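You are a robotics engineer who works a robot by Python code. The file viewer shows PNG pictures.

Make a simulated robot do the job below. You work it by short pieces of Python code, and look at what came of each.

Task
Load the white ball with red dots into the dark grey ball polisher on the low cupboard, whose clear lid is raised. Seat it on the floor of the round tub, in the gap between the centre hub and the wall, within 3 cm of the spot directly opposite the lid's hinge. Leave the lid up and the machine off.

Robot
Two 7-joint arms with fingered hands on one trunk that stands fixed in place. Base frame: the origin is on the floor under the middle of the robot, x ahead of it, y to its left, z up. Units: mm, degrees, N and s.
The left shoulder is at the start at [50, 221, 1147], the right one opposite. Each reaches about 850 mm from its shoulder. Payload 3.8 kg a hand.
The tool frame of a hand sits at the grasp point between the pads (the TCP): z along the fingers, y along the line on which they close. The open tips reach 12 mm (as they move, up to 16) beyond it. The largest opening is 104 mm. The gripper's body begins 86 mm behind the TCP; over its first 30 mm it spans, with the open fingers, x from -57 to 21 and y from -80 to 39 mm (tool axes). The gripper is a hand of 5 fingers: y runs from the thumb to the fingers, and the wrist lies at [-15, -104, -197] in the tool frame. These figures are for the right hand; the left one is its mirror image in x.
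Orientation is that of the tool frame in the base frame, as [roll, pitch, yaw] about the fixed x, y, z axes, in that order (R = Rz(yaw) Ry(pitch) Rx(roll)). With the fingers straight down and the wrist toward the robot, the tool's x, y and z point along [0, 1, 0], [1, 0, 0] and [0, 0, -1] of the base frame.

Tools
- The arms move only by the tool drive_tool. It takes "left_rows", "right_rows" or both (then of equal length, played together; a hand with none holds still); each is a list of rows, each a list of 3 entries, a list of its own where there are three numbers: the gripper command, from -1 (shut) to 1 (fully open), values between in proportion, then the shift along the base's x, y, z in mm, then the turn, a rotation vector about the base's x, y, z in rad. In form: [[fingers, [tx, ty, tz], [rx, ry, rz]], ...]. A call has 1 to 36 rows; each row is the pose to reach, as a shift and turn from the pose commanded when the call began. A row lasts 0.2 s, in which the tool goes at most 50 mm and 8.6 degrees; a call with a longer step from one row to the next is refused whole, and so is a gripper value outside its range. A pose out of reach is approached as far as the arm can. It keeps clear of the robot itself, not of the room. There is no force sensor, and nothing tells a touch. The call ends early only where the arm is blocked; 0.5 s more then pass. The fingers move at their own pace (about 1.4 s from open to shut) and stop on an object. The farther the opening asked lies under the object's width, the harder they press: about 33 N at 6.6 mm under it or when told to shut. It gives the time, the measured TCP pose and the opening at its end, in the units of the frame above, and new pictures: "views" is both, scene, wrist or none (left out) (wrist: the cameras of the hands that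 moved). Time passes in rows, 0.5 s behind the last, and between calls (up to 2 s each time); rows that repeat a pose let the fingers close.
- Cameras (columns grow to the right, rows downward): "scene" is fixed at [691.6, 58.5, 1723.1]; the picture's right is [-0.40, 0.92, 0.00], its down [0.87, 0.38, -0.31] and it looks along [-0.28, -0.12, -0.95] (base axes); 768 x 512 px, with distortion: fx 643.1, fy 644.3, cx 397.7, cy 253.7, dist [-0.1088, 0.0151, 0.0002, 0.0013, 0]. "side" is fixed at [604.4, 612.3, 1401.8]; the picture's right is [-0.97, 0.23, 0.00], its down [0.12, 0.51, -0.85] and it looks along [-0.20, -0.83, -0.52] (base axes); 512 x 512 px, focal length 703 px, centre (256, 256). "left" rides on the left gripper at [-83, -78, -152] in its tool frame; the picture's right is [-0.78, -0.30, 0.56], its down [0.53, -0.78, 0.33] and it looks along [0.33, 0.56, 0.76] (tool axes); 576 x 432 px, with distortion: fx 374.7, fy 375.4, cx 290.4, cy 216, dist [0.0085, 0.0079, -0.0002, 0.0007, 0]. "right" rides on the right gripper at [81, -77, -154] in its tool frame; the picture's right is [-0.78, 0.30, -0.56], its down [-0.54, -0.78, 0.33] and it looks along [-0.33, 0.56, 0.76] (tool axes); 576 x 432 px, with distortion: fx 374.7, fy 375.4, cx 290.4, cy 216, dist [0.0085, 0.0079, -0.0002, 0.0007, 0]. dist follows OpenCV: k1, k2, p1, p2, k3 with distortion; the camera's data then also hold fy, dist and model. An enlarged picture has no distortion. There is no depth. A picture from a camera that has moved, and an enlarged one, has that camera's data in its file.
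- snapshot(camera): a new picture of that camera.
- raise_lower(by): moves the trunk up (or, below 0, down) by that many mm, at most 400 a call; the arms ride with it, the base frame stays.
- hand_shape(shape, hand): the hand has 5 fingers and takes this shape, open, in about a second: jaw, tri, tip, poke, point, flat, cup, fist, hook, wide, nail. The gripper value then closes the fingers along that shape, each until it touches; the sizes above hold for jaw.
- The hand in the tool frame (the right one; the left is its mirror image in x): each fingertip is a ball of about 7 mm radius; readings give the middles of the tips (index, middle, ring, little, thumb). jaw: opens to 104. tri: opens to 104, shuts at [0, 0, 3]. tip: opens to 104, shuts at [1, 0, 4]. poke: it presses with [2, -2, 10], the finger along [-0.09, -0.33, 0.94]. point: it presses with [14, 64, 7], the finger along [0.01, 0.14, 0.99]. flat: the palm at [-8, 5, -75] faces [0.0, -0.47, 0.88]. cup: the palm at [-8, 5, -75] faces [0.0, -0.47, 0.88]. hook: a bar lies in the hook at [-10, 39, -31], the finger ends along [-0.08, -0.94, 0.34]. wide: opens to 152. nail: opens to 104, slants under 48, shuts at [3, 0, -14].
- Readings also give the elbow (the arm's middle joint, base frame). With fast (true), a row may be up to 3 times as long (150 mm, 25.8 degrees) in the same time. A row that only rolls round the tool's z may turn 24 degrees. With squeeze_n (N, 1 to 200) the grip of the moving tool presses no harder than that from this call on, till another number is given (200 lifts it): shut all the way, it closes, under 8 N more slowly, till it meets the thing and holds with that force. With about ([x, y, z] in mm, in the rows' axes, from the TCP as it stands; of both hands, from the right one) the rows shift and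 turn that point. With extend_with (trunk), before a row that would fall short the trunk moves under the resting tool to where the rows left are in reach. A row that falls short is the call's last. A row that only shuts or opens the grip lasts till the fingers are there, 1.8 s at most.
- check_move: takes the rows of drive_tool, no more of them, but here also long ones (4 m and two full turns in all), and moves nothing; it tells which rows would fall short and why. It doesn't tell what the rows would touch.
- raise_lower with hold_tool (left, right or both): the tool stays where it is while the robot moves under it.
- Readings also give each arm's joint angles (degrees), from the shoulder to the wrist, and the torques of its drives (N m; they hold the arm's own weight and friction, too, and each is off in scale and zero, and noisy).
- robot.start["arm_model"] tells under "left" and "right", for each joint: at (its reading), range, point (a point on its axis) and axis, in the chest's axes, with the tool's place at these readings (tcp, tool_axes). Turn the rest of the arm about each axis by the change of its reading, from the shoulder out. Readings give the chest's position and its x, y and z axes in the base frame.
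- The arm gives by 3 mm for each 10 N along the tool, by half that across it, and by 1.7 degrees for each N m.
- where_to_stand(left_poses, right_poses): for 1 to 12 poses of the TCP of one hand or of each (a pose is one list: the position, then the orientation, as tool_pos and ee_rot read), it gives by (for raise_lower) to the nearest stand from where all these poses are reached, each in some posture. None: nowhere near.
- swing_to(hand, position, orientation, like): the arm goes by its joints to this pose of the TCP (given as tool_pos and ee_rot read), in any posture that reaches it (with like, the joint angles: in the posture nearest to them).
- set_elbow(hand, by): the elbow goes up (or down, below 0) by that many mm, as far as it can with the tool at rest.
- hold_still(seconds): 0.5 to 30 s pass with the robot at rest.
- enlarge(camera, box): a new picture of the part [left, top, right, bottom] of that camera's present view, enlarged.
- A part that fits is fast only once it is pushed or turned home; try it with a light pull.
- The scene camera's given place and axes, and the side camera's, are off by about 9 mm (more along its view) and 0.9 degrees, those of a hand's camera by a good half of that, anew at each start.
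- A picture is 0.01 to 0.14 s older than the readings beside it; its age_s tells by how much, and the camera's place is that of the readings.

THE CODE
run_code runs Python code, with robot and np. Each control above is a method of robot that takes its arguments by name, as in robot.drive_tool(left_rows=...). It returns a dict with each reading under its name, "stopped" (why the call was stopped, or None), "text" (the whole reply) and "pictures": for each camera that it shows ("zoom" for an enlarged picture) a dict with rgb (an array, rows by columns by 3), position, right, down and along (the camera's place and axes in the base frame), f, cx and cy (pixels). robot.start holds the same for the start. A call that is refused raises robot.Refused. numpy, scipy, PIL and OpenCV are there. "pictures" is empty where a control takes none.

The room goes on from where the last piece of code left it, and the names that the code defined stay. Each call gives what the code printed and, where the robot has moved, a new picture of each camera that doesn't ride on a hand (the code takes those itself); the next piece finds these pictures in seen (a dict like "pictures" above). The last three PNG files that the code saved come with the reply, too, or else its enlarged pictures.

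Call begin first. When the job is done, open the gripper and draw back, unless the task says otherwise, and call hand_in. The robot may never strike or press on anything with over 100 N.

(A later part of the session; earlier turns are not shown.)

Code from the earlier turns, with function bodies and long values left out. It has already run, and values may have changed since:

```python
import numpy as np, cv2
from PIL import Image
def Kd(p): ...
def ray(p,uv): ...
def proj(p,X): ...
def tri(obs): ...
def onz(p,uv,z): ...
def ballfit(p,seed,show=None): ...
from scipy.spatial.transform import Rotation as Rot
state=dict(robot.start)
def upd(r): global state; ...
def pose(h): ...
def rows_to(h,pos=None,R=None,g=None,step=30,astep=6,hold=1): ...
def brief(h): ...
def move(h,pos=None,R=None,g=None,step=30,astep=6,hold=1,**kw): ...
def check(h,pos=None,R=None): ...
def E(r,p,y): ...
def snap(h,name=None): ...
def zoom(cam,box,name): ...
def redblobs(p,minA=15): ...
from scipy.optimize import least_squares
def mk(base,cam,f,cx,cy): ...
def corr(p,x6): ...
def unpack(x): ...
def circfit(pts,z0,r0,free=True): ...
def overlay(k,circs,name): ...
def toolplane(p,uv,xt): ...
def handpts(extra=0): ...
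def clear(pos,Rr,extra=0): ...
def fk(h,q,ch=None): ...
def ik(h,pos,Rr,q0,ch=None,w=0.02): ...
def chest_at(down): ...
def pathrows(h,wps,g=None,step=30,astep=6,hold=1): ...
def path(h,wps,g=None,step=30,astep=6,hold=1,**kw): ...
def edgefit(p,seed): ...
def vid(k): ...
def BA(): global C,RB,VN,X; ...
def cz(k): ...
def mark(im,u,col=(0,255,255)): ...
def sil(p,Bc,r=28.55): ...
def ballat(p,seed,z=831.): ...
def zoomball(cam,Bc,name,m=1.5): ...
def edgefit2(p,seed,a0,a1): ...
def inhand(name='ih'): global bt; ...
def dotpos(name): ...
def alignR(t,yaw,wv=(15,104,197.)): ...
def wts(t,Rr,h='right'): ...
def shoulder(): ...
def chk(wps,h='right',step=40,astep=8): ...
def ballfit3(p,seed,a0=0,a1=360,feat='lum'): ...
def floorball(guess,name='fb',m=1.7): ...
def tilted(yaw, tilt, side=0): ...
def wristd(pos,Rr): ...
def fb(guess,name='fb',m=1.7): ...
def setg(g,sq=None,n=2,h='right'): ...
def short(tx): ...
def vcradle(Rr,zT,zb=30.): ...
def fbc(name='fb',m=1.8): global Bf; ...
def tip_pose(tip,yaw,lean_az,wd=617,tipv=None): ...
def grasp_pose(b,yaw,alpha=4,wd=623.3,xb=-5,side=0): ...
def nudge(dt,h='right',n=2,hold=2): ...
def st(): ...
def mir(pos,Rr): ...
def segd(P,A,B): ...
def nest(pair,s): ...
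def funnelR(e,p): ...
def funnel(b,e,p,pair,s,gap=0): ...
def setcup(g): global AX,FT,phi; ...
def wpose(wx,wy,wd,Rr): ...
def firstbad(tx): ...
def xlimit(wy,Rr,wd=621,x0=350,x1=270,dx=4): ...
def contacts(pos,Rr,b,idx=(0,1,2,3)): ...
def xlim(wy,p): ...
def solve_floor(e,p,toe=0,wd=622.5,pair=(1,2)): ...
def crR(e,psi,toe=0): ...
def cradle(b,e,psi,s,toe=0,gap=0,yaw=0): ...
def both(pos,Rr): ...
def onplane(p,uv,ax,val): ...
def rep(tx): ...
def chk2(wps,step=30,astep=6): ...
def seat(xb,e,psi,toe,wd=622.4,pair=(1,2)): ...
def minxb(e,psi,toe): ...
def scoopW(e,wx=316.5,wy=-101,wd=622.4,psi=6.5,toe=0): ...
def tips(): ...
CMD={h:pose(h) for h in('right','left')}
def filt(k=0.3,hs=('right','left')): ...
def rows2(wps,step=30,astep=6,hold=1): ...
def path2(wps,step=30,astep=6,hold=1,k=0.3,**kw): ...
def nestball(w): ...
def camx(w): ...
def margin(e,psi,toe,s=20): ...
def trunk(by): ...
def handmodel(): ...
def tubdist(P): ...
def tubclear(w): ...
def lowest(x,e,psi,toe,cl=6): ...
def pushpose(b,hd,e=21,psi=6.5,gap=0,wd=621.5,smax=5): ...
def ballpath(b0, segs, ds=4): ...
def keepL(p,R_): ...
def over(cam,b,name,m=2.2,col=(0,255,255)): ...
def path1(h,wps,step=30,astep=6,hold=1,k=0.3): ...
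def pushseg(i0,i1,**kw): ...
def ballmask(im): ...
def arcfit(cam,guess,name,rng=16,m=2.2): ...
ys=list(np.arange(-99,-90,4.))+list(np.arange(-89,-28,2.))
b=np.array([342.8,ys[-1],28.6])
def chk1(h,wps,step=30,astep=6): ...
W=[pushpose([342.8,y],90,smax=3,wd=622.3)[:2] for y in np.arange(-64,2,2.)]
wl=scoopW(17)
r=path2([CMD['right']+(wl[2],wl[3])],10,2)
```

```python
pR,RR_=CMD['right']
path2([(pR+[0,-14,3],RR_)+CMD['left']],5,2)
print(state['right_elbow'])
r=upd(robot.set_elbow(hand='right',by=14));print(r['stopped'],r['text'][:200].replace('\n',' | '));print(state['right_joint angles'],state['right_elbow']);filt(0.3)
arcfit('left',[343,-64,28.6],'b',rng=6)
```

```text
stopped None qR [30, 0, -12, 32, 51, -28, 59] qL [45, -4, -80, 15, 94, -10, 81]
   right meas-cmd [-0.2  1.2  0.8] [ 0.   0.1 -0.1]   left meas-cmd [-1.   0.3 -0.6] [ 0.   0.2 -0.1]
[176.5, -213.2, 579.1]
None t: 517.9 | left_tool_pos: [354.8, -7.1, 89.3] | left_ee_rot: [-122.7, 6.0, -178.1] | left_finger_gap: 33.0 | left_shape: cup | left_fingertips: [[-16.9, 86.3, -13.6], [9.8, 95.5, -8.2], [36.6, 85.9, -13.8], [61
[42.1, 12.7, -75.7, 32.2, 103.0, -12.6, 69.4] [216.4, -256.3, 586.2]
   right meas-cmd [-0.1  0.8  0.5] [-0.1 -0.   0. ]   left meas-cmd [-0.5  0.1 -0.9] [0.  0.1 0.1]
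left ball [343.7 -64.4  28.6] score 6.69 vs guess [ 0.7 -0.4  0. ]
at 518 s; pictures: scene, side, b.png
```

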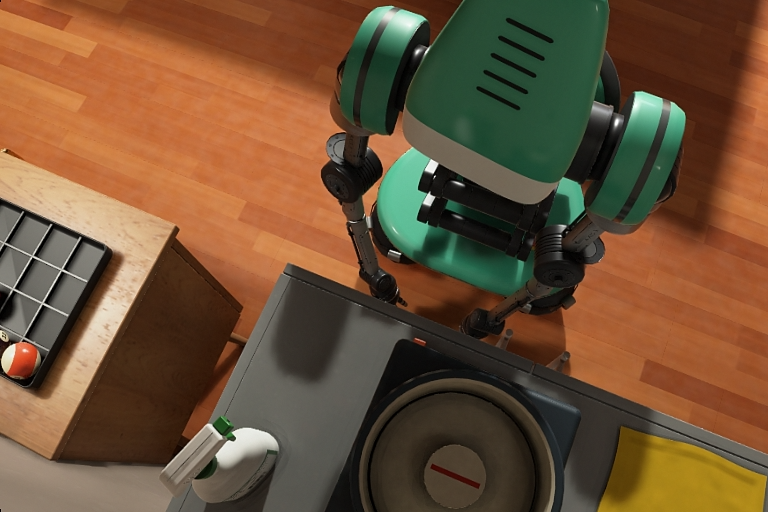

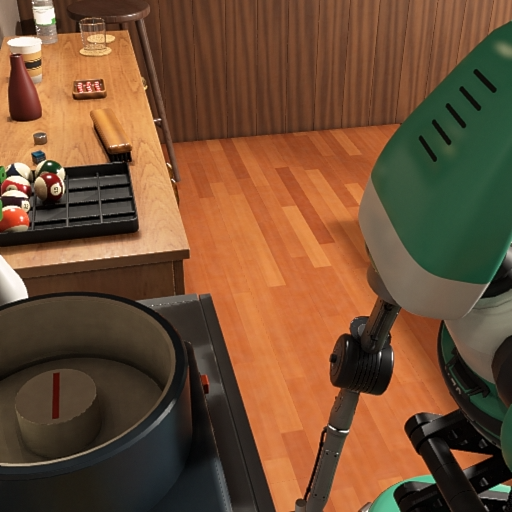

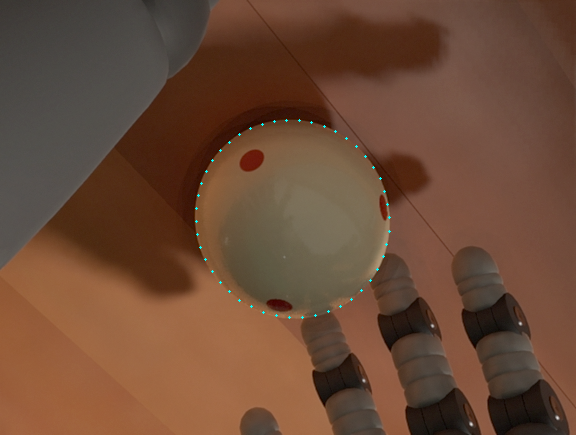

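```python
ys=list(np.arange(-77,-68,3.))+list(np.arange(-68,-29,2.))
W=[pushpose([342.8,y],90,smax=3,wd=622.3)[:2]+CMD['left'] for y in ys];print(len(W),chk2(W,4.9,1.5))
path2(W,4.9,1.5,k=0.2)
b=np.array([342.8,ys[-1],28.6])
arcfit('right',b,'a',rng=12);arcfit('left',b,'b',rng=12);tips()
```

```text
23 (23, 'ok')
stopped None qR [43, 2, -72, 21, 103, -12, 65] qL [45, -4, -78, 14, 91, -10, 81]
   right meas-cmd [-0.9  0.3 -0.4] [ 0.   0.2 -0.2]   left meas-cmd [-0.2 -0.  -0.6] [0.  0.1 0.1]
right ball [344.7 -27.4  28.6] score 3.86 vs guess [1.9 2.6 0. ]
left ball [342.4 -28.5  28.6] score 4.18 vs guess [-0.4  1.5  0. ]
right wrist [ 315.4 -130.5  277.1] wd 621.3 tips [[375.6, -62.6, 28.1], [351.1, -61.6, 14.1], [323.6, -60.8, 21.3], [295.2, -61.6, 43.5], [408.3, -61.2, 80.3]] tq [4.5, -2.69, -0.32, 3.23]
left wrist [316.1 101.2 280.7] wd 623.0 tips [[376.6, 51.6, 26.2], [351.2, 51.2, 12.9], [323.4, 49.8, 21.1], [296.0, 49.6, 42.4], [408.3, 45.4, 80.7]] tq [5.8, -4.13, 0.89, 2.15]
at 523 s; pictures: scene, side, a.png, b.png
```

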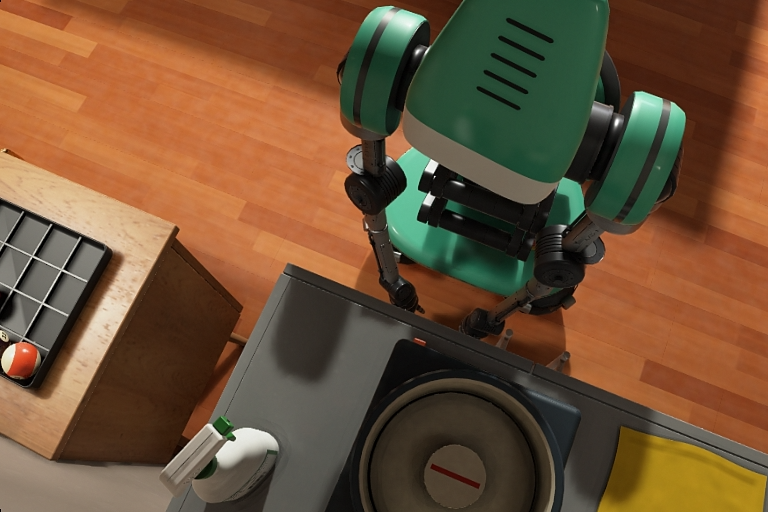

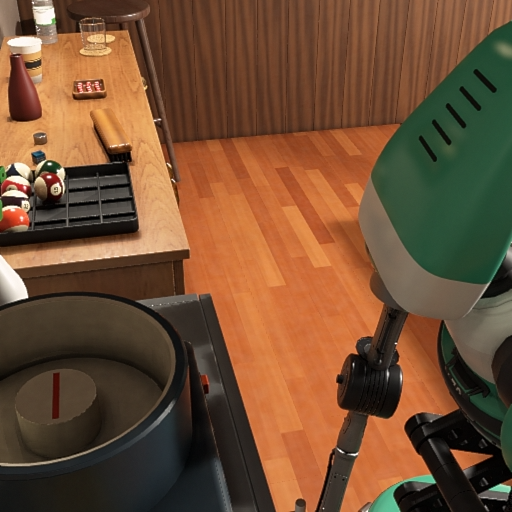

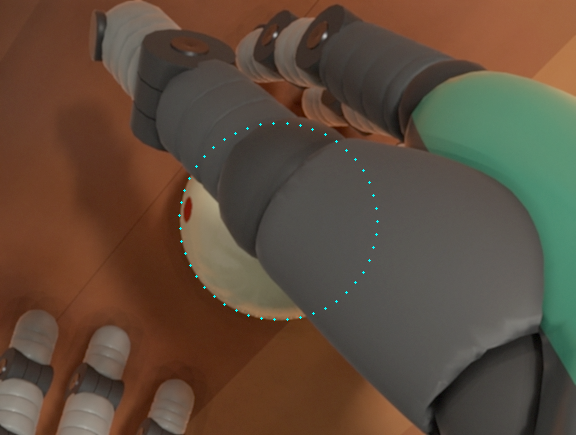

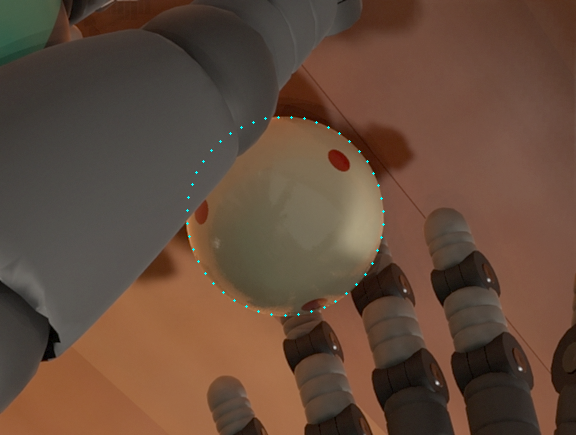

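```python
W=[]
for t in np.linspace(0,1,15)[1:]:
    wr=scoopW(21-0.7*t,wy=-130.5+29.5*t,wd=622.5);wl=scoopW(17+3*t,wd=622.5);W.append(wr[:2]+wl[2:])
print(chk2(W,4.9,1.5))
path2(W,4.9,1.5,k=0.2)
b=np.array([343,0,28.6])
bR=arcfit('right',b,'a',rng=9);bL=arcfit('left',b,'b',rng=9);T=tips()
for h in T: print(h,np.linalg.norm(T[h]-(bR+bL)/2,axis=1).round(1))
```

```text
(14, 'ok')
stopped None qR [44, -1, -77, 19, 99, -10, 74] qL [44, -2, -74, 18, 94, -11, 75]
   right meas-cmd [-0.1  0.1  0.2] [ 0.1 -0.1 -0. ]   left meas-cmd [1.4 0.8 0.5] [-0.  -0.3  0.2]
right ball [344.1  -1.1  28.6] score 3.84 vs guess [ 1.1 -1.1  0. ]
left ball [341.9  -1.5  28.6] score 2.46 vs guess [-1.1 -1.5  0. ]
right wrist [ 316.  -101.2  281.6] wd 622.1 tips [[377.2, -35.9, 32.2], [352.8, -35.0, 18.1], [325.3, -34.2, 25.2], [296.8, -34.9, 47.2], [409.7, -33.9, 84.5]] tq [4.51, -3.59, 0.0, 3.3]
left wrist [316.6 101.7 281.9] wd 621.9 tips [[379.5, 38.8, 31.0], [354.2, 37.6, 17.4], [326.3, 36.6, 25.5], [298.8, 37.5, 46.5], [410.7, 35.7, 86.0]] tq [5.02, -4.2, 1.24, 2.18]
right [48.8 36.7 37.5 60.1 92.9]
left [54.3 42.  41.5 61.5 96.2]
at 526 s; pictures: scene, side, a.png, b.png
```

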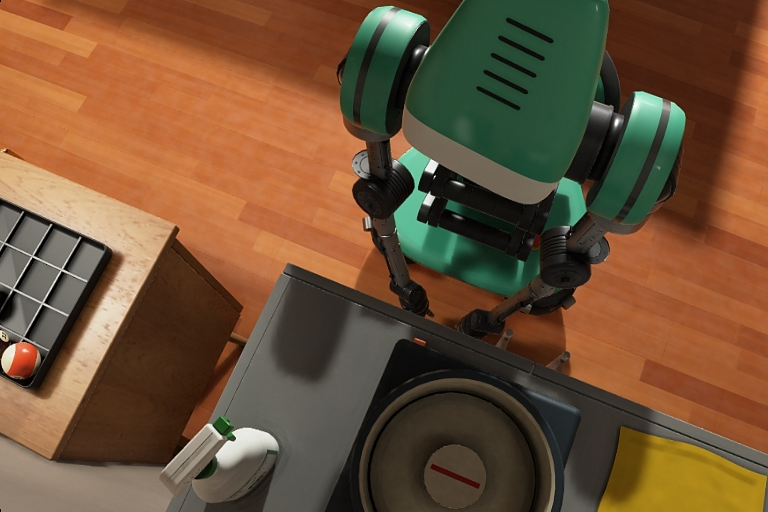

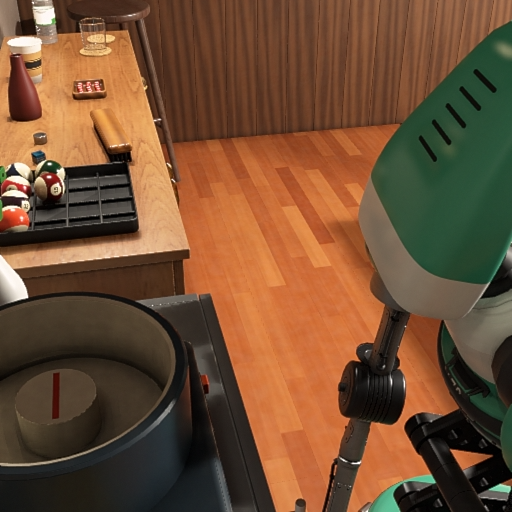

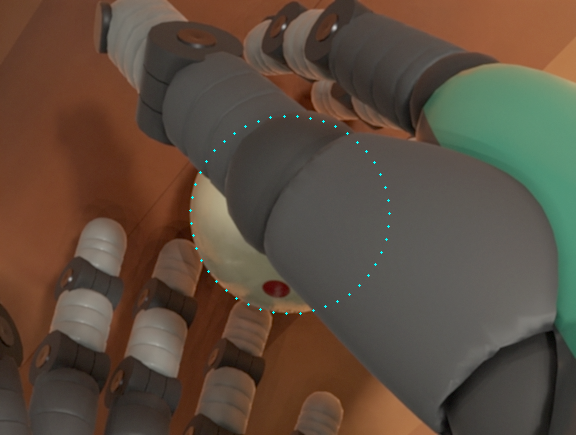

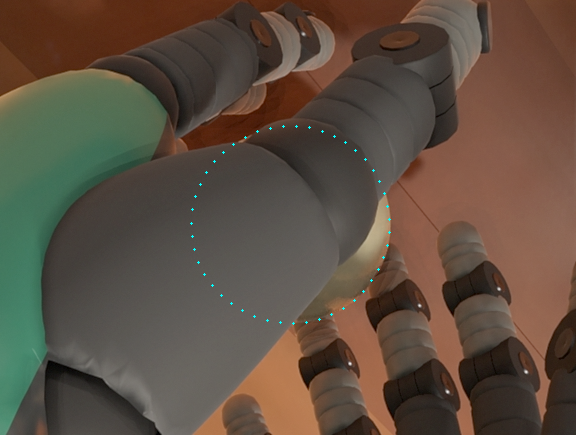

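```python
def ball3(guess,rng=8,zr=(-6,30)):
    g=np.array(guess,float);D=[]
    for cam,name in(('right','a'),('left','b')):
        pz,seed=zoomball(cam,g,name,2.4);f=ballmask(pz['rgb']);D.append((pz,f[...,1]/(f[...,0]+5),f[...,1].copy(),name))
    def samp(a,P): return cv2.remap(a,P[None,:,0].astype(np.float32),P[None,:,1].astype(np.float32),cv2.INTER_LINEAR,borderMode=cv2.BORDER_REPLICATE)[0]
    OFF={'a':np.array([1.1,0.3,0]),'b':np.array([-1.1,-0.3,0])}
    def score(b):
        t=0
        for pz,gr,gg,name in D:
            s=sil(pz,b+OFF[name]);c=s.mean(0);d=(s-c)/np.linalg.norm(s-c,axis=1)[:,None];a,o=s-d*2.5,s+d*2.5
            t+=(np.clip(samp(gr,a)-samp(gr,o),0,0.2)*(samp(gg,a)>samp(gg,o)*1.1)).sum()
        return t
    c=[g+[i,j,k] for i in np.arange(-rng,rng+.1,2) for j in np.arange(-4,4.1,1.33) for k in np.arange(zr[0],zr[1],2.)]
    sc_=[score(b) for b in c];best=c[int(np.argmax(sc_))]
    c=[best+np.array([i,j,k])*0.5 for i in range(-3,4) for j in range(-3,4) for k in range(-4,5)]
    sc_=[score(b) for b in c];best=c[int(np.argmax(sc_))]
    for pz,gr,gg,name in D:
        im=pz['rgb'].copy()
        if im.mean()<70: im=np.clip((im/255.)**0.7*255,0,255).astype(np.uint8)
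        for u in sil(pz,best+OFF[name]): cv2.circle(im,(int(round(u[0])),int(round(u[1]))),1,(0,255,255),-1)
        Image.fromarray(im).save(name+'.png')
    print('ball3',best.round(1),'score %.2f'%max(sc_));return best
ball3([343,0,28.6],zr=(-6,8))
W=[]
for t in np.linspace(0,1,11)[1:]:
    wd=622.5+0.7*min(1,2*t);wr=scoopW(20.3+1.1*t,wd=wd);wl=scoopW(20+1.4*t,wd=wd);W.append(wr[:2]+wl[2:])
c=chk2(W,4.9,1.5);print(c);assert c[1]=='ok'
path2(W,4.9,1.5,k=0);T=tips();print(state['right_fingertips'],state['left_fingertips'])
b=ball3([343,0,28.6],zr=(-6,16))
```

```text
ball3 [343.   -1.3  28.6] score 6.39
(10, 'ok')
stopped None qR [43, -2, -72, 18, 100, -11, 67] qL [43, -4, -67, 16, 99, -12, 63]
   right meas-cmd [-0.6 -0.6  0.4] [-0.1 -0.1 -0. ]   left meas-cmd [ 0.4 -0.3 -0.9] [ 0.1 -0.1  0.1]
right wrist [ 315.3 -101.3  281.4] wd 622.4 tips [[376.8, -32.0, 33.0], [352.3, -31.4, 19.1], [324.0, -30.9, 25.3], [296.3, -31.3, 48.0], [409.2, -30.9, 85.4]] tq [4.4, -4.68, -0.56, 4.85]
left wrist [316.1 100.3 280.1] wd 624.0 tips [[378.4, 31.7, 30.5], [354.2, 31.4, 16.9], [324.8, 31.1, 23.4], [297.7, 30.8, 46.2], [409.7, 29.8, 85.5]] tq [6.37, -5.69, 0.75, 3.46]
[[16.3, 84.9, -13.8], [-9.5, 95.0, -8.8], [-37.0, 87.2, -13.8], [-62.0, 65.4, -27.3], [54.1, 40.9, -34.6]] [[-16.9, 86.3, -13.6], [8.6, 96.3, -9.1], [37.1, 88.2, -14.5], [61.6, 66.1, -27.4], [-53.9, 39.6, -35.0]]
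ball3 [343.    1.3  26.6] score 4.69
at 529 s; pictures: scene, side, a.png, b.png
```

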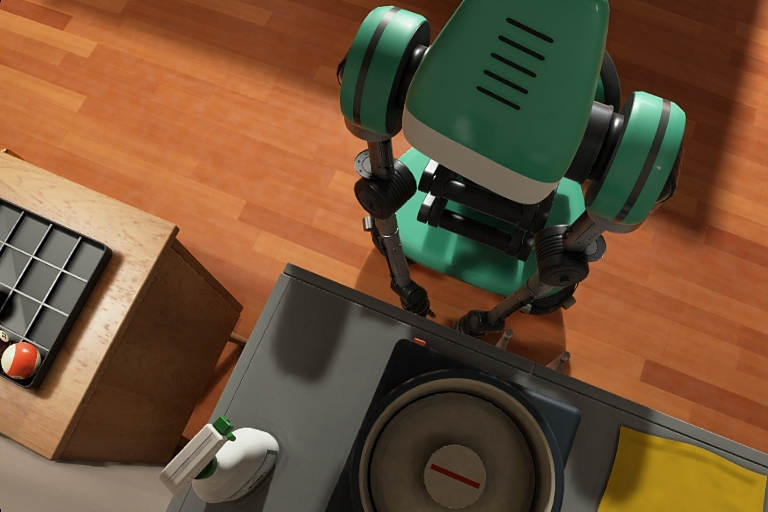

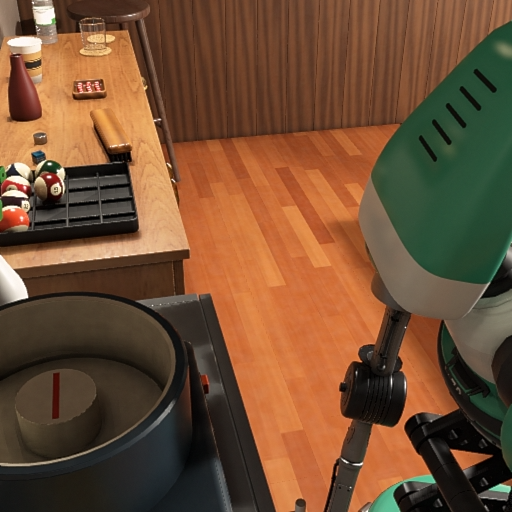

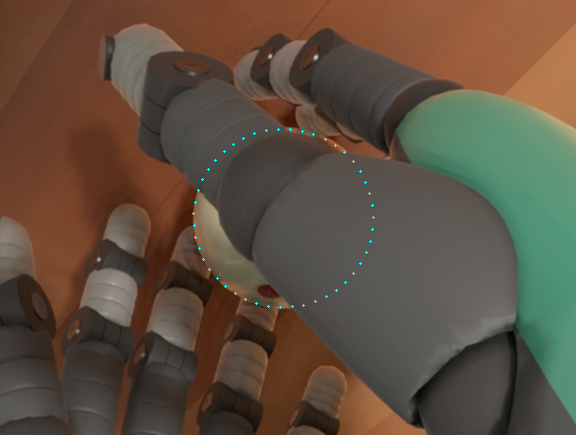

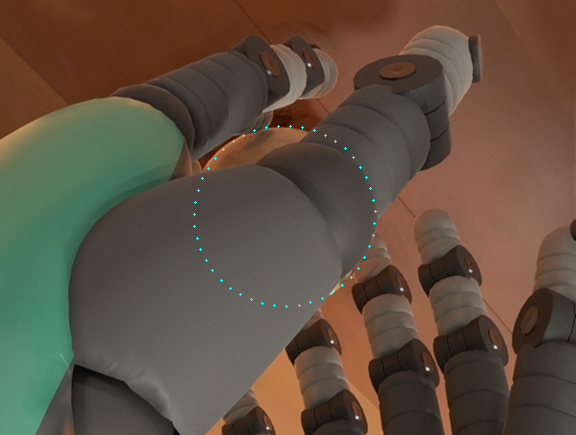

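```python
W=[scoopW(e,wd=623.2) for e in np.linspace(21.4,22.3,9)[1:]]
c=chk2(W,4.9,1.5);print(c);assert c[1]=='ok'
path2(W,4.9,1.5,k=0);T=tips();print(state['right_fingertips'],state['left_fingertips'])
b=ball3([343,0,34],zr=(-10,22))
```

```text
(8, 'ok')
stopped None qR [43, -2, -70, 18, 102, -12, 65] qL [43, -6, -61, 12, 103, -14, 53]
   right meas-cmd [-0.  -0.1  0.8] [-0.1 -0.1 -0. ]   left meas-cmd [ 1.8 -0.  -0.6] [0.1 0.  0. ]
right wrist [ 316.1 -100.7  281.9] wd 622.0 tips [[377.3, -27.6, 34.6], [352.0, -24.6, 20.6], [325.4, -24.6, 27.6], [296.9, -27.1, 49.7], [409.7, -27.2, 87.0]] tq [4.62, -4.44, -0.34, 4.84]
left wrist [318.2 100.6 280.5] wd 623.8 tips [[379.7, 28.0, 31.9], [354.5, 23.9, 20.9], [326.1, 24.0, 26.6], [299.0, 27.4, 47.8], [411.2, 26.9, 86.8]] tq [5.6, -5.41, 0.79, 3.67]
[[16.3, 84.9, -13.8], [-10.4, 94.0, -6.9], [-36.1, 85.9, -12.5], [-62.0, 65.4, -27.3], [54.1, 40.9, -34.6]] [[-16.9, 86.3, -13.6], [9.4, 92.3, -7.1], [37.1, 85.2, -12.3], [61.6, 66.1, -27.4], [-53.9, 39.6, -35.0]]
ball3 [344.5   1.3  42. ] score 4.93
at 533 s; pictures: scene, side, a.png, b.png
```

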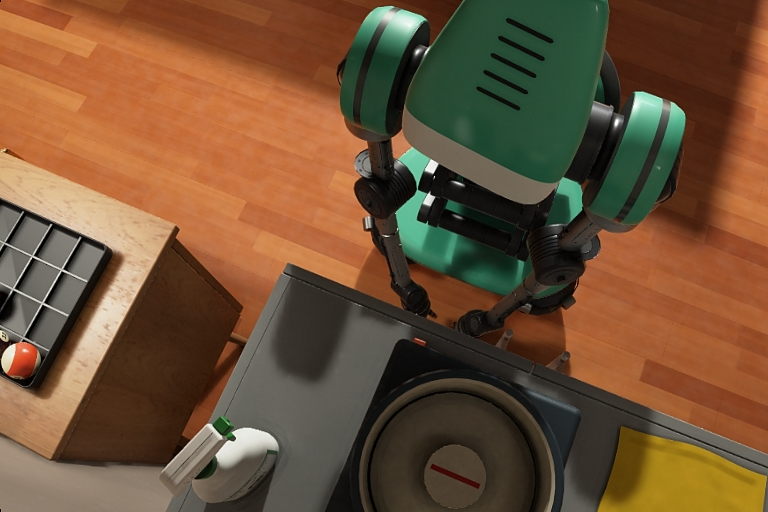

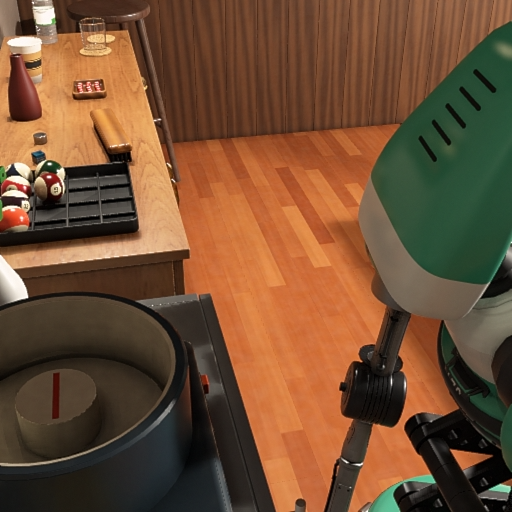

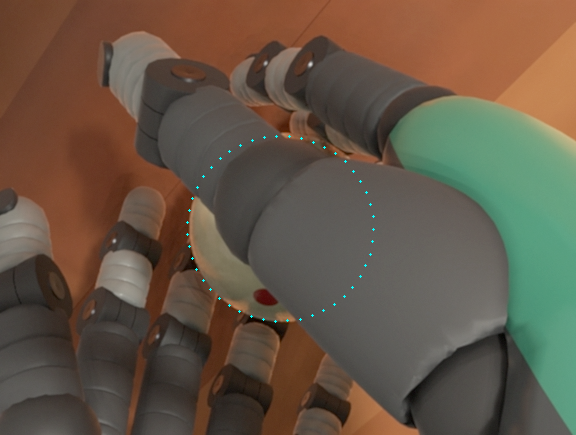

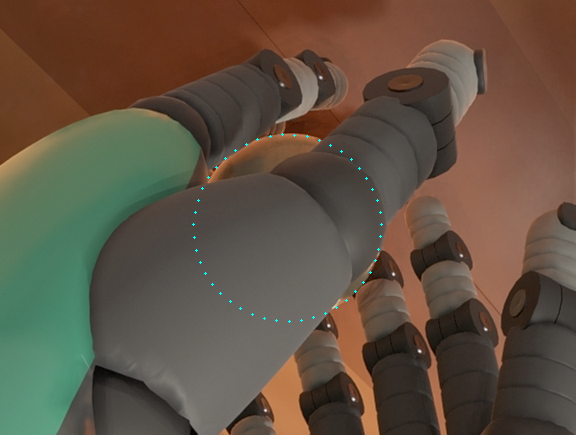

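```python
W=[scoopW(22.3+1.3*t,wd=623.2-2.5*t,wx=316.5+2*t) for t in np.linspace(0,1,11)[1:]]
print(nestball(W[-1]))
c=chk2(W,4.9,1.5);print(c);assert c[1]=='ok'
path2(W,4.9,1.5,k=0);T=tips();print(state['right_fingertips'],state['left_fingertips'])
b=ball3([345,0,60],zr=(-14,18))
```

```text
(array([345.2 ,   0.  ,  66.15]), [np.float64(43.8), np.float64(35.6), np.float64(35.6), np.float64(51.0)], [np.float64(23.3), np.float64(31.1), np.float64(24.7), np.float64(10.0)])
(10, 'ok')
stopped None qR [44, 2, -76, 25, 97, -11, 76] qL [43, 0, -70, 22, 96, -13, 70]
   right meas-cmd [ 0.3 -0.2  1. ] [-0.3 -0.   0.3]   left meas-cmd [ 0.6 -1.5 -0.5] [ 0.2  0.2 -0.1]
right wrist [ 319.3 -100.5  285.8] wd 618.8 tips [[379.8, -22.3, 39.9], [356.2, -19.9, 26.0], [327.9, -19.5, 32.9], [299.4, -22.5, 55.0], [412.3, -22.7, 92.2]] tq [4.43, -4.56, -0.07, 5.35]
left wrist [319.8  99.  284.2] wd 620.8 tips [[380.4, 21.0, 36.9], [355.3, 17.7, 25.3], [328.3, 18.9, 30.4], [299.8, 21.0, 53.1], [412.1, 21.0, 91.8]] tq [6.64, -5.74, 1.06, 3.89]
[[16.3, 84.9, -13.8], [-8.7, 94.4, -7.5], [-36.1, 85.9, -12.5], [-62.0, 65.4, -27.3], [54.1, 40.9, -34.6]] [[-16.9, 86.3, -13.6], [9.4, 93.4, -7.6], [35.7, 87.5, -13.2], [61.6, 66.1, -27.4], [-53.9, 39.6, -35.0]]
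ball3 [345.   -2.2  64. ] score 3.12
at 536 s; pictures: scene, side, a.png, b.png
```

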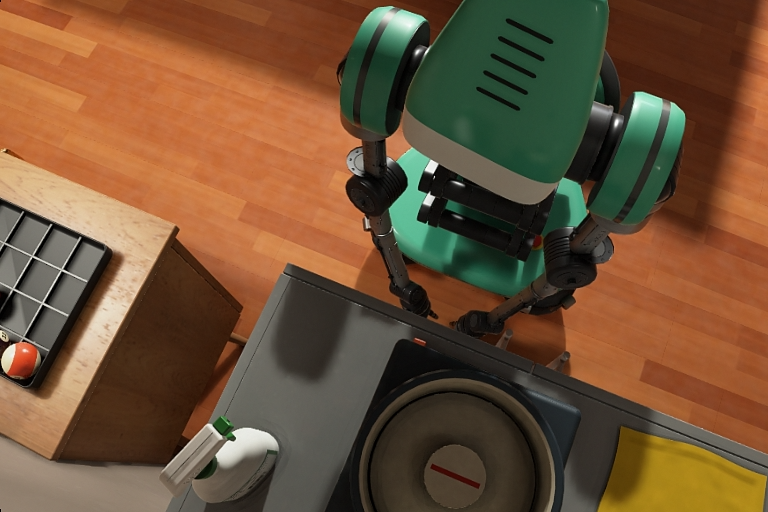

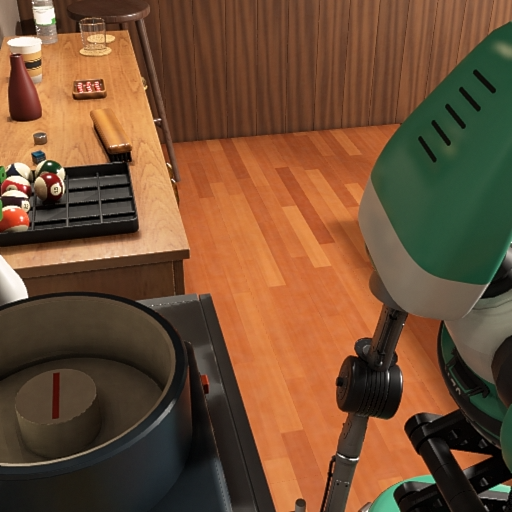

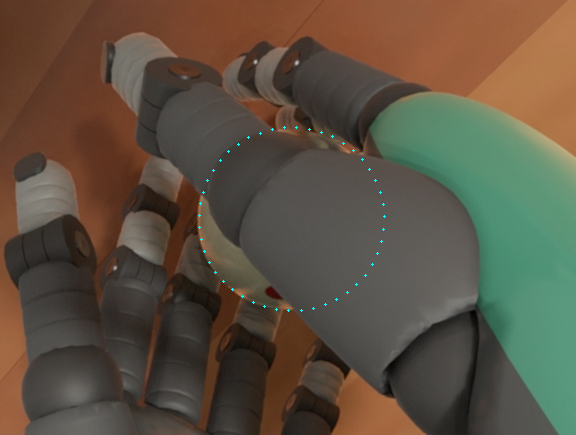

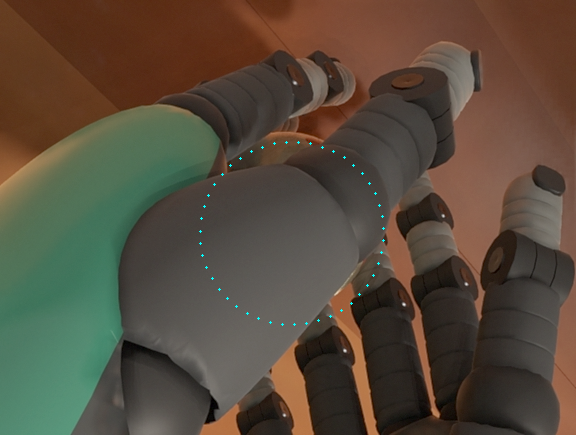

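```python
PAR=np.array([345.2,0,66.2,23.6,6.5,31,0.])
def cw(p,gap=0): return cradle(p[:3],p[3],p[4],p[5],p[6],gap)
def carry(targets,ns,go=True,ease=True):
    global PAR
    pts=[PAR]
    for tg,n in zip(targets,ns):
        a=pts[-1];pts+=[a+(np.array(tg,float)-a)*i/n for i in range(1,n+1)]
    pts=np.array(pts);N=len(pts)-1
    if ease:
        v=np.minimum(1,np.minimum(np.arange(1,N+1),np.arange(N,0,-1))/4.5);u=np.cumsum(v)/v.sum()*N
        pts=np.array([[np.interp(x,np.arange(N+1),pts[:,j]) for j in range(7)] for x in u])
    else: pts=pts[1:]
    W=[cw(p) for p in pts];c=chk2(W,45,8);print(c)
    if c[1]!='ok' or not go: return False
    r=path2(W,45,8,k=0)
    if r['stopped'] is None: PAR=pts[-1]
    return r['stopped'] is None
w=cw(PAR);print(w[0]-CMD['right'][0],np.degrees((w[1]*CMD['right'][1].inv()).as_rotvec()))
carry([[352,0,80,28,8,28,2],[358,0,100,36,11,23,4]],[10,16])
T=tips();print(state['right_fingertips'],state['left_fingertips'])
b=ball3(PAR[:3],zr=(-14,12))
```

```text
[-0.07 -0.4  -0.07] [0. 0. 0.]
(26, 'ok')
stopped None qR [36, 12, -58, 41, 109, -22, 49] qL [36, 12, -59, 41, 110, -21, 48]
   right meas-cmd [-0.5  0.8  0.9] [-0.1  0.2  0.1]   left meas-cmd [ 0.7 -3.7 -1.1] [ 0.3 -0.1  0.3]
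right wrist [ 322.5 -150.7  296.5] wd 601.9 tips [[393.2, -18.7, 77.8], [369.4, -14.0, 63.5], [341.7, -15.5, 68.6], [312.2, -24.0, 87.8], [422.9, -30.1, 130.6]] tq [4.2, -2.18, -0.1, 5.5]
left wrist [321.7 146.9 294.9] wd 603.7 tips [[395.4, 16.5, 74.8], [371.6, 12.6, 61.4], [343.3, 14.9, 65.4], [313.9, 21.2, 85.1], [423.5, 27.8, 130.4]] tq [5.33, -2.79, 1.53, 4.75]
[[16.3, 84.9, -13.8], [-9.6, 94.3, -7.8], [-36.1, 85.9, -12.5], [-62.0, 65.4, -27.3], [54.1, 40.9, -34.6]] [[-16.9, 86.3, -13.6], [8.8, 94.9, -8.8], [36.0, 87.6, -14.3], [61.6, 66.1, -27.4], [-53.9, 39.6, -35.0]]
ball3 [359.   -2.7 100.5] score 3.20
at 542 s; pictures: scene, side, a.png, b.png
```

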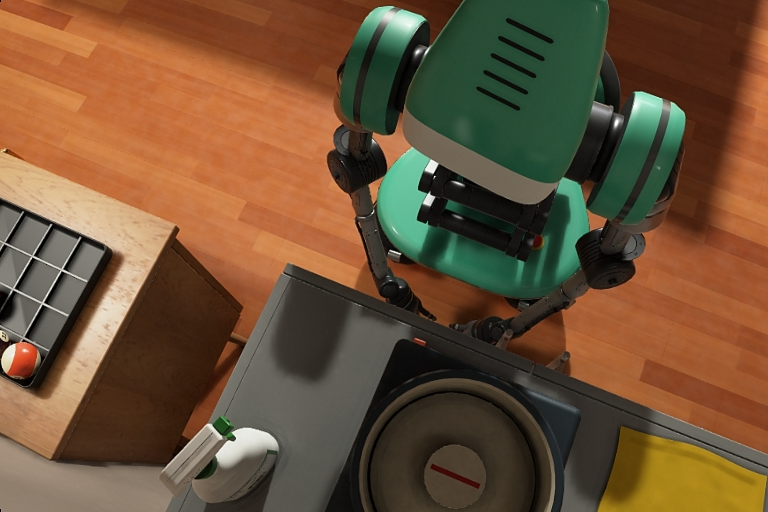

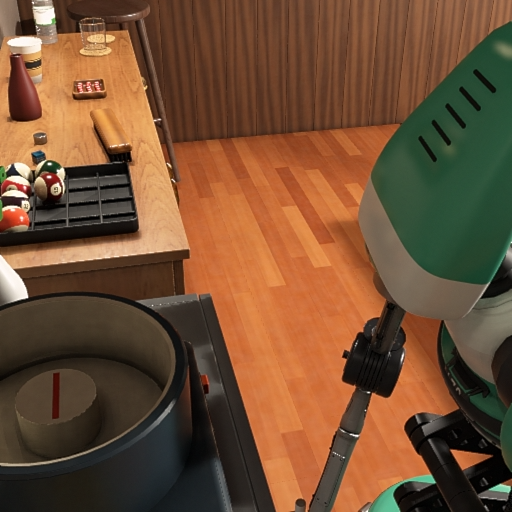

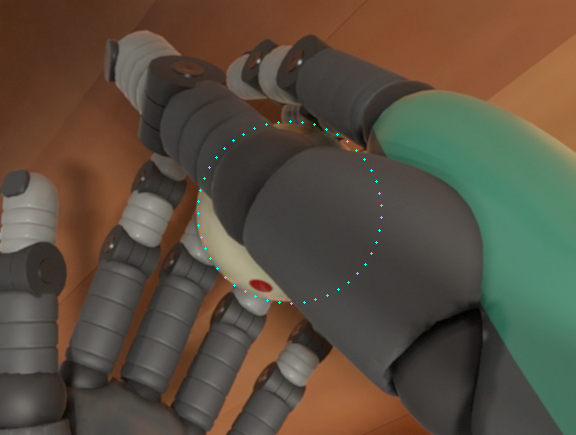

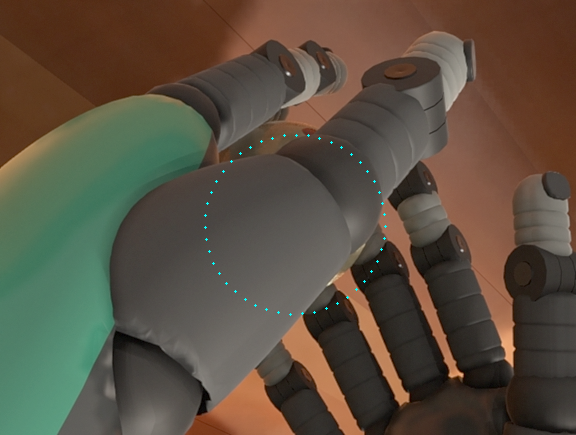

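```python
ok=carry([[362,0,200,38,17,20,7]],[20]);print(ok)
T=tips()
over('right',PAR[:3],'a',2.6)
```

```text
(20, 'ok')
stopped None qR [37, 35, -72, 81, 66, -10, 108] qL [38, 35, -74, 80, 66, -10, 108]
   right meas-cmd [-1.   0.3  0.5] [-0.   0.  -0.1]   left meas-cmd [ 0.5 -0.9 -0.6] [ 0.1  0.  -0. ]
True
right wrist [ 307.7 -160.6  388. ] wd 511.7 tips [[398.1, -20.6, 182.0], [376.1, -15.2, 165.6], [347.6, -16.1, 168.7], [316.4, -24.9, 185.0], [423.2, -34.7, 236.4]] tq [4.33, 1.08, 1.1, 6.97]
left wrist [309.8 159.9 387.2] wd 513.1 tips [[400.6, 20.1, 179.7], [378.0, 15.5, 164.7], [347.8, 15.8, 167.9], [318.6, 24.8, 183.4], [424.3, 34.1, 236.7]] tq [5.87, 0.07, 2.9, 6.02]
at 547 s; pictures: scene, side, a.png
```

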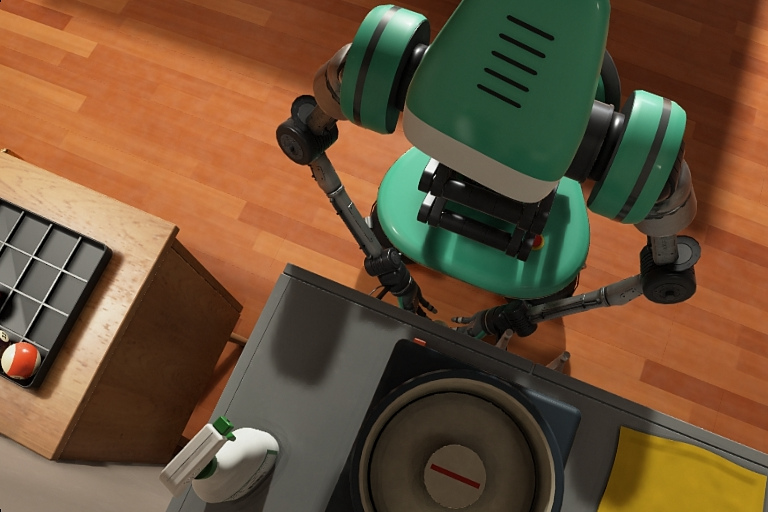

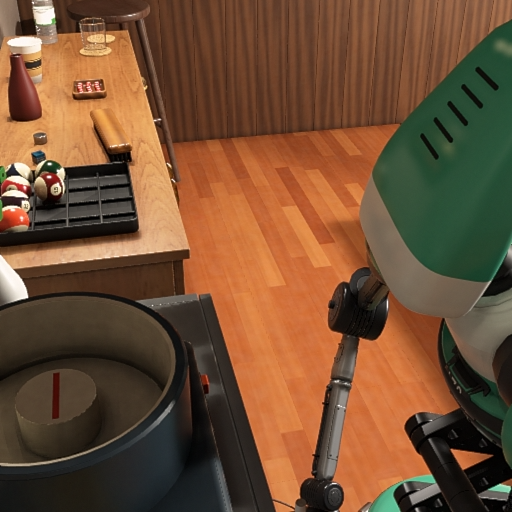

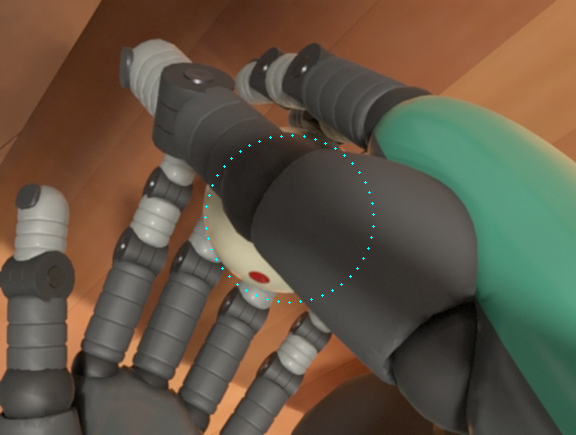

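```python
def ik3(h,pos,Rr,q0,q3):
    def f(x):
        q=np.insert(x,2,q3);p,Rm,_=fk(h,q);return np.concatenate([p-pos,200*(Rot.from_matrix(Rm)*Rr.inv()).as_rotvec()])
    s=least_squares(f,np.delete(q0,2));q=np.insert(s.x,2,q3);return q,fk(h,q)[2][3]
print(state['right_elbow'],state['left_elbow'])
for P_ in [PAR,[360,0,300,38,18,20,7],[352,0,370,38,20,20,7]]:
    w=cw(np.array(P_,float));q=np.array(state['right_joint angles']) if P_ is PAR else np.array([20,40,-50,110,40,-25,125.])
    for q3 in [-72,-64,-56,-48,-40,-32]:
        q,el=ik3('right',w[0],w[1],q,q3);print(round(P_[2]),q.round(),el.round())
```

```text
[187.6, -366.1, 615.9] [191.0, 363.3, 617.0]
200 [ 36.  35. -72.  80.  68. -10. 105.] [ 187. -363.  618.]
200 [ 31.  33. -64.  80.  70. -14.  98.] [ 168. -356.  612.]
200 [ 26.  30. -56.  80.  69. -18.  93.] [ 148. -347.  607.]
200 [ 21.  27. -48.  80.  68. -23.  88.] [ 128. -334.  602.]
200 [ 17.  23. -40.  80.  66. -27.  83.] [ 109. -317.  598.]
200 [ 13.  18. -32.  80.  63. -32.  78.] [  91. -296.  595.]
300 [ 37.  48. -72. 107.  29. -19. 150.] [ 185. -417.  657.]
300 [ 30.  46. -64. 107.  35. -22. 140.] [ 163. -411.  649.]
300 [ 24.  43. -56. 107.  40. -25. 130.] [ 140. -402.  642.]
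300 [ 17.  39. -48. 107.  43. -28. 121.] [ 116. -389.  634.]
300 [ 11.  35. -40. 107.  46. -33. 112.] [  90. -370.  627.]
300 [  6.  28. -32. 107.  46. -38. 103.] [  64. -343.  621.]
370 [ 37.  55. -72. 123.  16. -26. 165.] [ 182. -444.  685.]
370 [ 29.  54. -64. 123.  21. -28. 157.] [ 161. -439.  677.]
370 [ 22.  51. -56. 123.  26. -30. 148.] [ 139. -432.  669.]
370 [ 15.  47. -48. 123.  30. -32. 139.] [ 114. -420.  660.]
370 [  8.  42. -40. 123.  34. -36. 129.] [  85. -402.  652.]
370 [  1.  35. -32. 123.  37. -40. 118.] [  53. -375.  643.]
at 547 s; pictures: none, as the robot has not moved
```

```python
for i in range(2):
    for h in('right','left'):
        r=upd(robot.set_elbow(hand=h,by=-4));print(h,r['stopped'],state['t'],np.round(state[h+'_joint angles']),end='');filt(0,(h,))
over('right',PAR[:3],'a',2.6)
```

```text
right None 547.4 [ 37.  35. -72.  81.  66. -10. 108.]   right meas-cmd [-1.   0.2  0.5] [-0.  -0.1 -0.2]
left None 548.2 [ 38.  35. -74.  80.  66. -10. 108.]   left meas-cmd [ 0.7 -1.  -0.5] [ 0.1 -0.1 -0.1]
right None 548.9 [ 37.  35. -72.  81.  66. -10. 108.]   right meas-cmd [-1.1  0.4  0.6] [-0.  0. -0.]
left None 549.5 [ 38.  35. -74.  80.  66. -10. 108.]   left meas-cmd [ 0.7 -1.  -0.5] [ 0.1  0.  -0.2]
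at 550 s; pictures: scene, side, a.png
```

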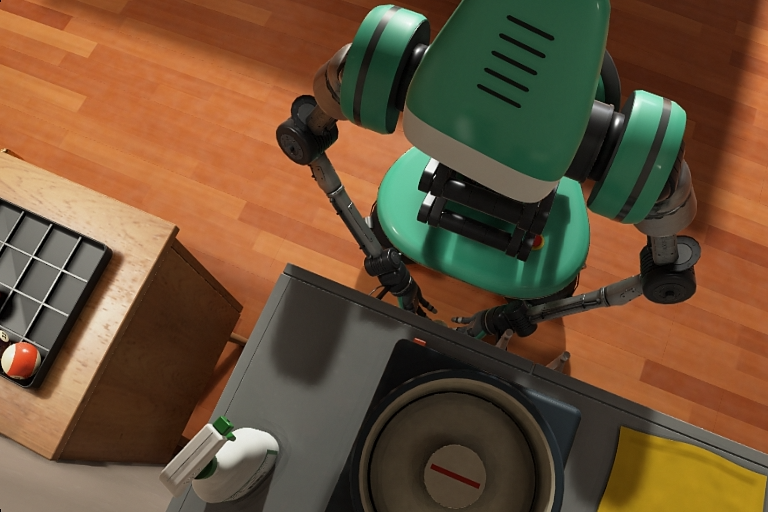

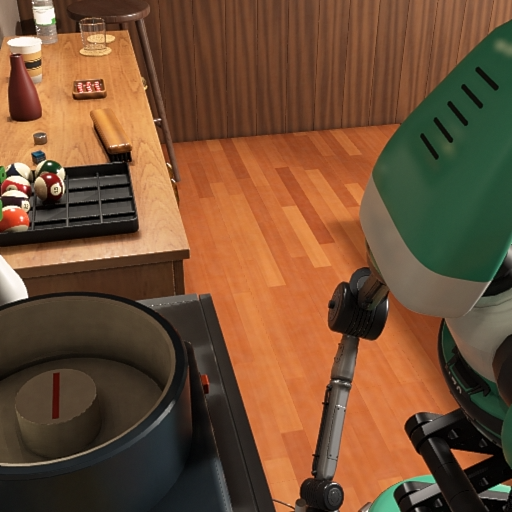

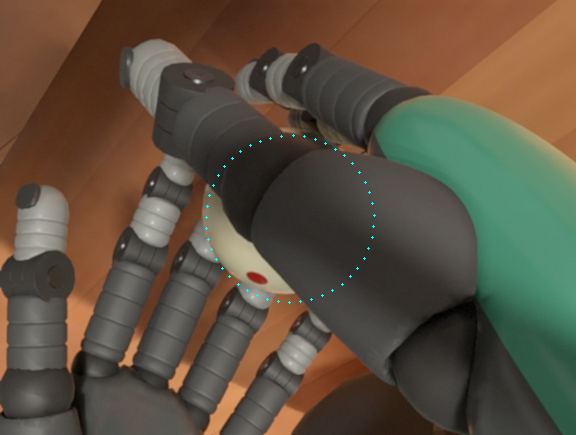

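```python
for h in('right','left'):
    r=upd(robot.set_elbow(hand=h,by=-12));print(h,r['stopped'],state['t'],np.round(state[h+'_joint angles']),state[h+'_elbow'],end='');filt(0,(h,))
over('right',PAR[:3],'a',2.6)
```

```text
right None 550.6 [ 30.  32. -62.  81.  68. -15.  99.] [161.8, -354.2, 607.7]   right meas-cmd [-1.   0.1  0.4] [-0.   0.  -0.2]
left None 551.4 [ 31.  33. -63.  81.  68. -15. 100.] [162.1, 357.0, 608.8]   left meas-cmd [ 0.8 -0.9 -0.5] [ 0.1  0.  -0. ]
at 551 s; pictures: scene, side, a.png
```

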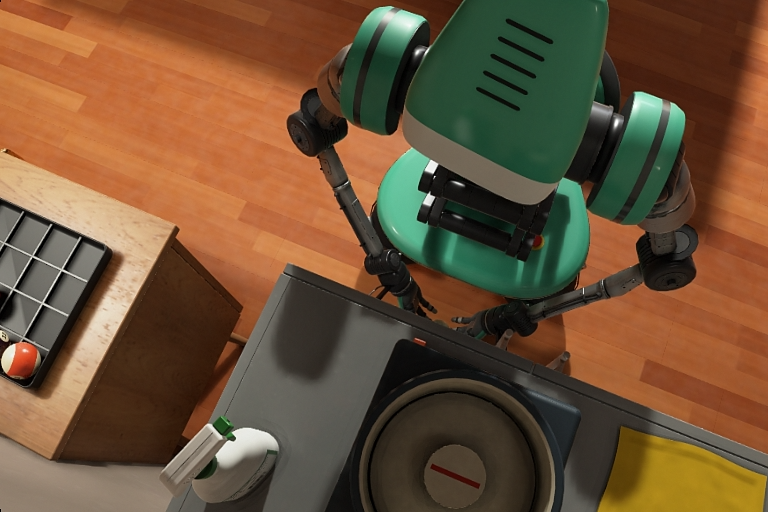

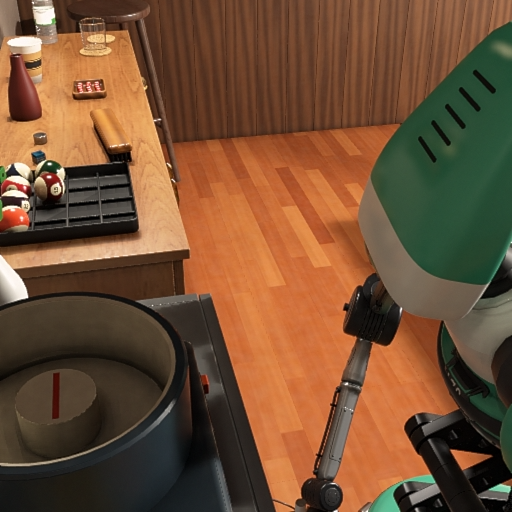

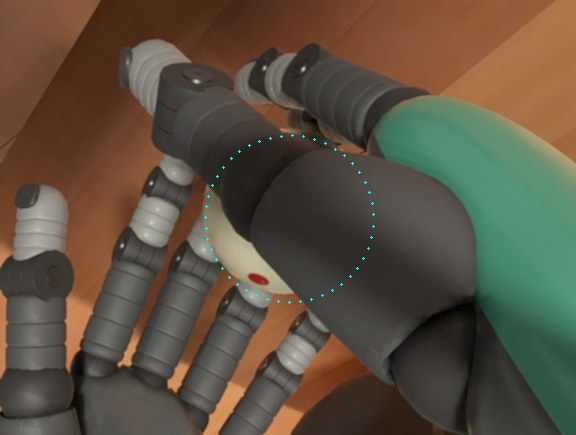

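```python
for i in range(2):
    for h in('right','left'):
        r=upd(robot.set_elbow(hand=h,by=-10));print(h,r['stopped'],state['t'],np.round(state[h+'_joint angles']),state[h+'_elbow'],end='');filt(0,(h,))
over('right',PAR[:3],'a',2.6)
ok=carry([[360,0,300,38,18,21,7],[352,0,370,38,20,21,7]],[17,14]);print(ok)
T=tips()
over('right',PAR[:3],'b',2.6)
```

```text
right None 552.4 [ 23.  28. -51.  81.  67. -21.  91.] [135.3, -340.7, 604.3]   right meas-cmd [-1.2  0.5  0.3] [-0.1  0.   0. ]
left None 553.5 [ 24.  29. -52.  81.  67. -21.  92.] [138.9, 343.6, 604.3]   left meas-cmd [ 0.9 -0.8 -0.3] [ 0.1 -0.1 -0.1]
right None 554.5 [ 17.  24. -41.  82.  64. -27.  85.] [111.2, -320.8, 596.5]   right meas-cmd [-1.3  0.6  0.4] [-0.1  0.  -0.1]
left None 555.6 [ 18.  24. -42.  81.  65. -26.  86.] [112.3, 322.2, 598.6]   left meas-cmd [ 0.4 -1.3 -0.5] [ 0.1  0.  -0.1]
(31, 'ok')
stopped None qR [-1, 30, -28, 123, 37, -44, 113] qL [-1, 31, -29, 123, 37, -43, 114]
   right meas-cmd [-0.3  0.5 -0.8] [-0.3  0.2  0.3]   left meas-cmd [ 0.2 -1.7  2.3] [-0.1 -0.1  0.1]
True
right wrist [ 287.5 -158.8  553.6] wd 350.1 tips [[389.0, -20.9, 351.3], [367.8, -14.8, 334.4], [338.8, -16.1, 336.1], [307.2, -23.3, 351.2], [411.6, -35.6, 406.7]] tq [-0.1, 0.1, -0.74, 8.9]
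left wrist [286.  157.8 555.4] wd 348.1 tips [[390.5, 19.7, 353.2], [368.5, 12.4, 338.1], [340.0, 13.8, 337.6], [308.3, 21.5, 353.4], [411.2, 34.9, 411.0]] tq [0.6, 0.73, 0.94, 8.04]
at 562 s; pictures: scene, side, a.png, b.png
```

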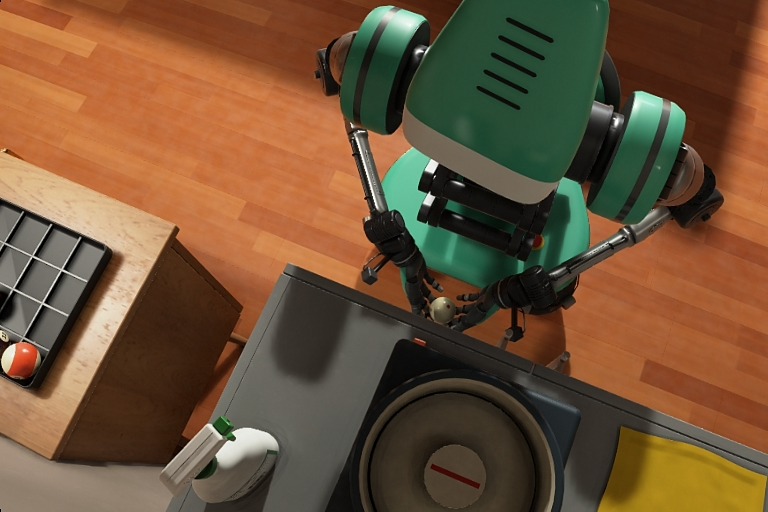

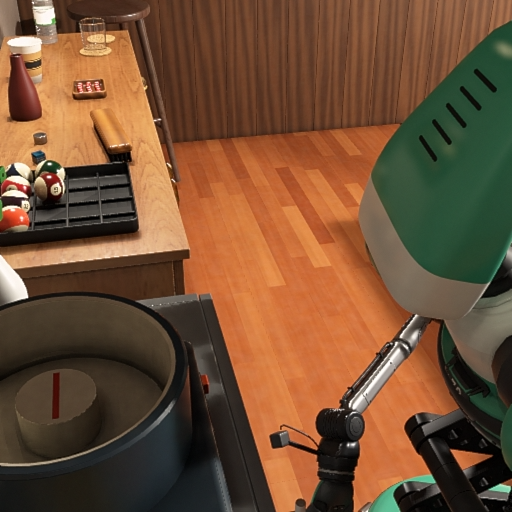

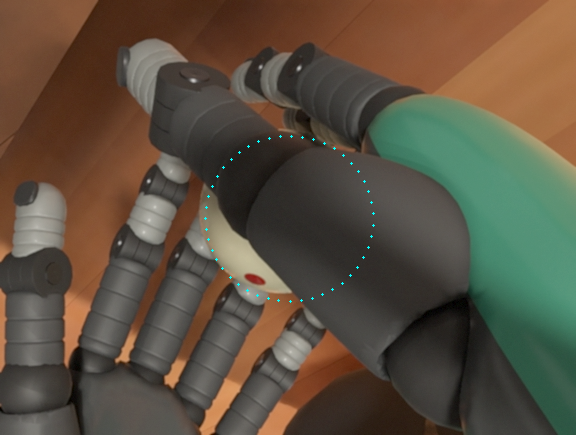

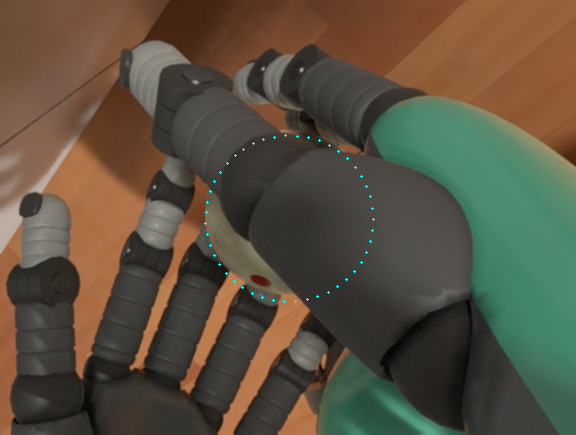

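```python
def trunkhold(by):
    t0=state['t'];r=upd(robot.raise_lower(by=by,hold_tool='both'))
    print('stopped',r['stopped'],'dt',round(state['t']-t0,1),state['trunk travel left (down, up)'],'qR',np.round(state['right_joint angles']).astype(int).tolist(),'qL',np.round(state['left_joint angles']).astype(int).tolist());filt(0.15)
trunkhold(40)
over('right',PAR[:3],'a',2.6);over('scene',PAR[:3],'b',4)
```

```text
stopped None dt 1.4 [-40.0, 416.0] qR [2, 30, -33, 110, 43, -38, 109] qL [2, 30, -34, 110, 43, -36, 109]
   right meas-cmd [-0.3  0.7 -0.9] [-0.3  0.3  0.3]   left meas-cmd [-1.5 -1.5  0.6] [-0.2 -0.1  0. ]
at 564 s; pictures: scene, side, a.png, b.png
```

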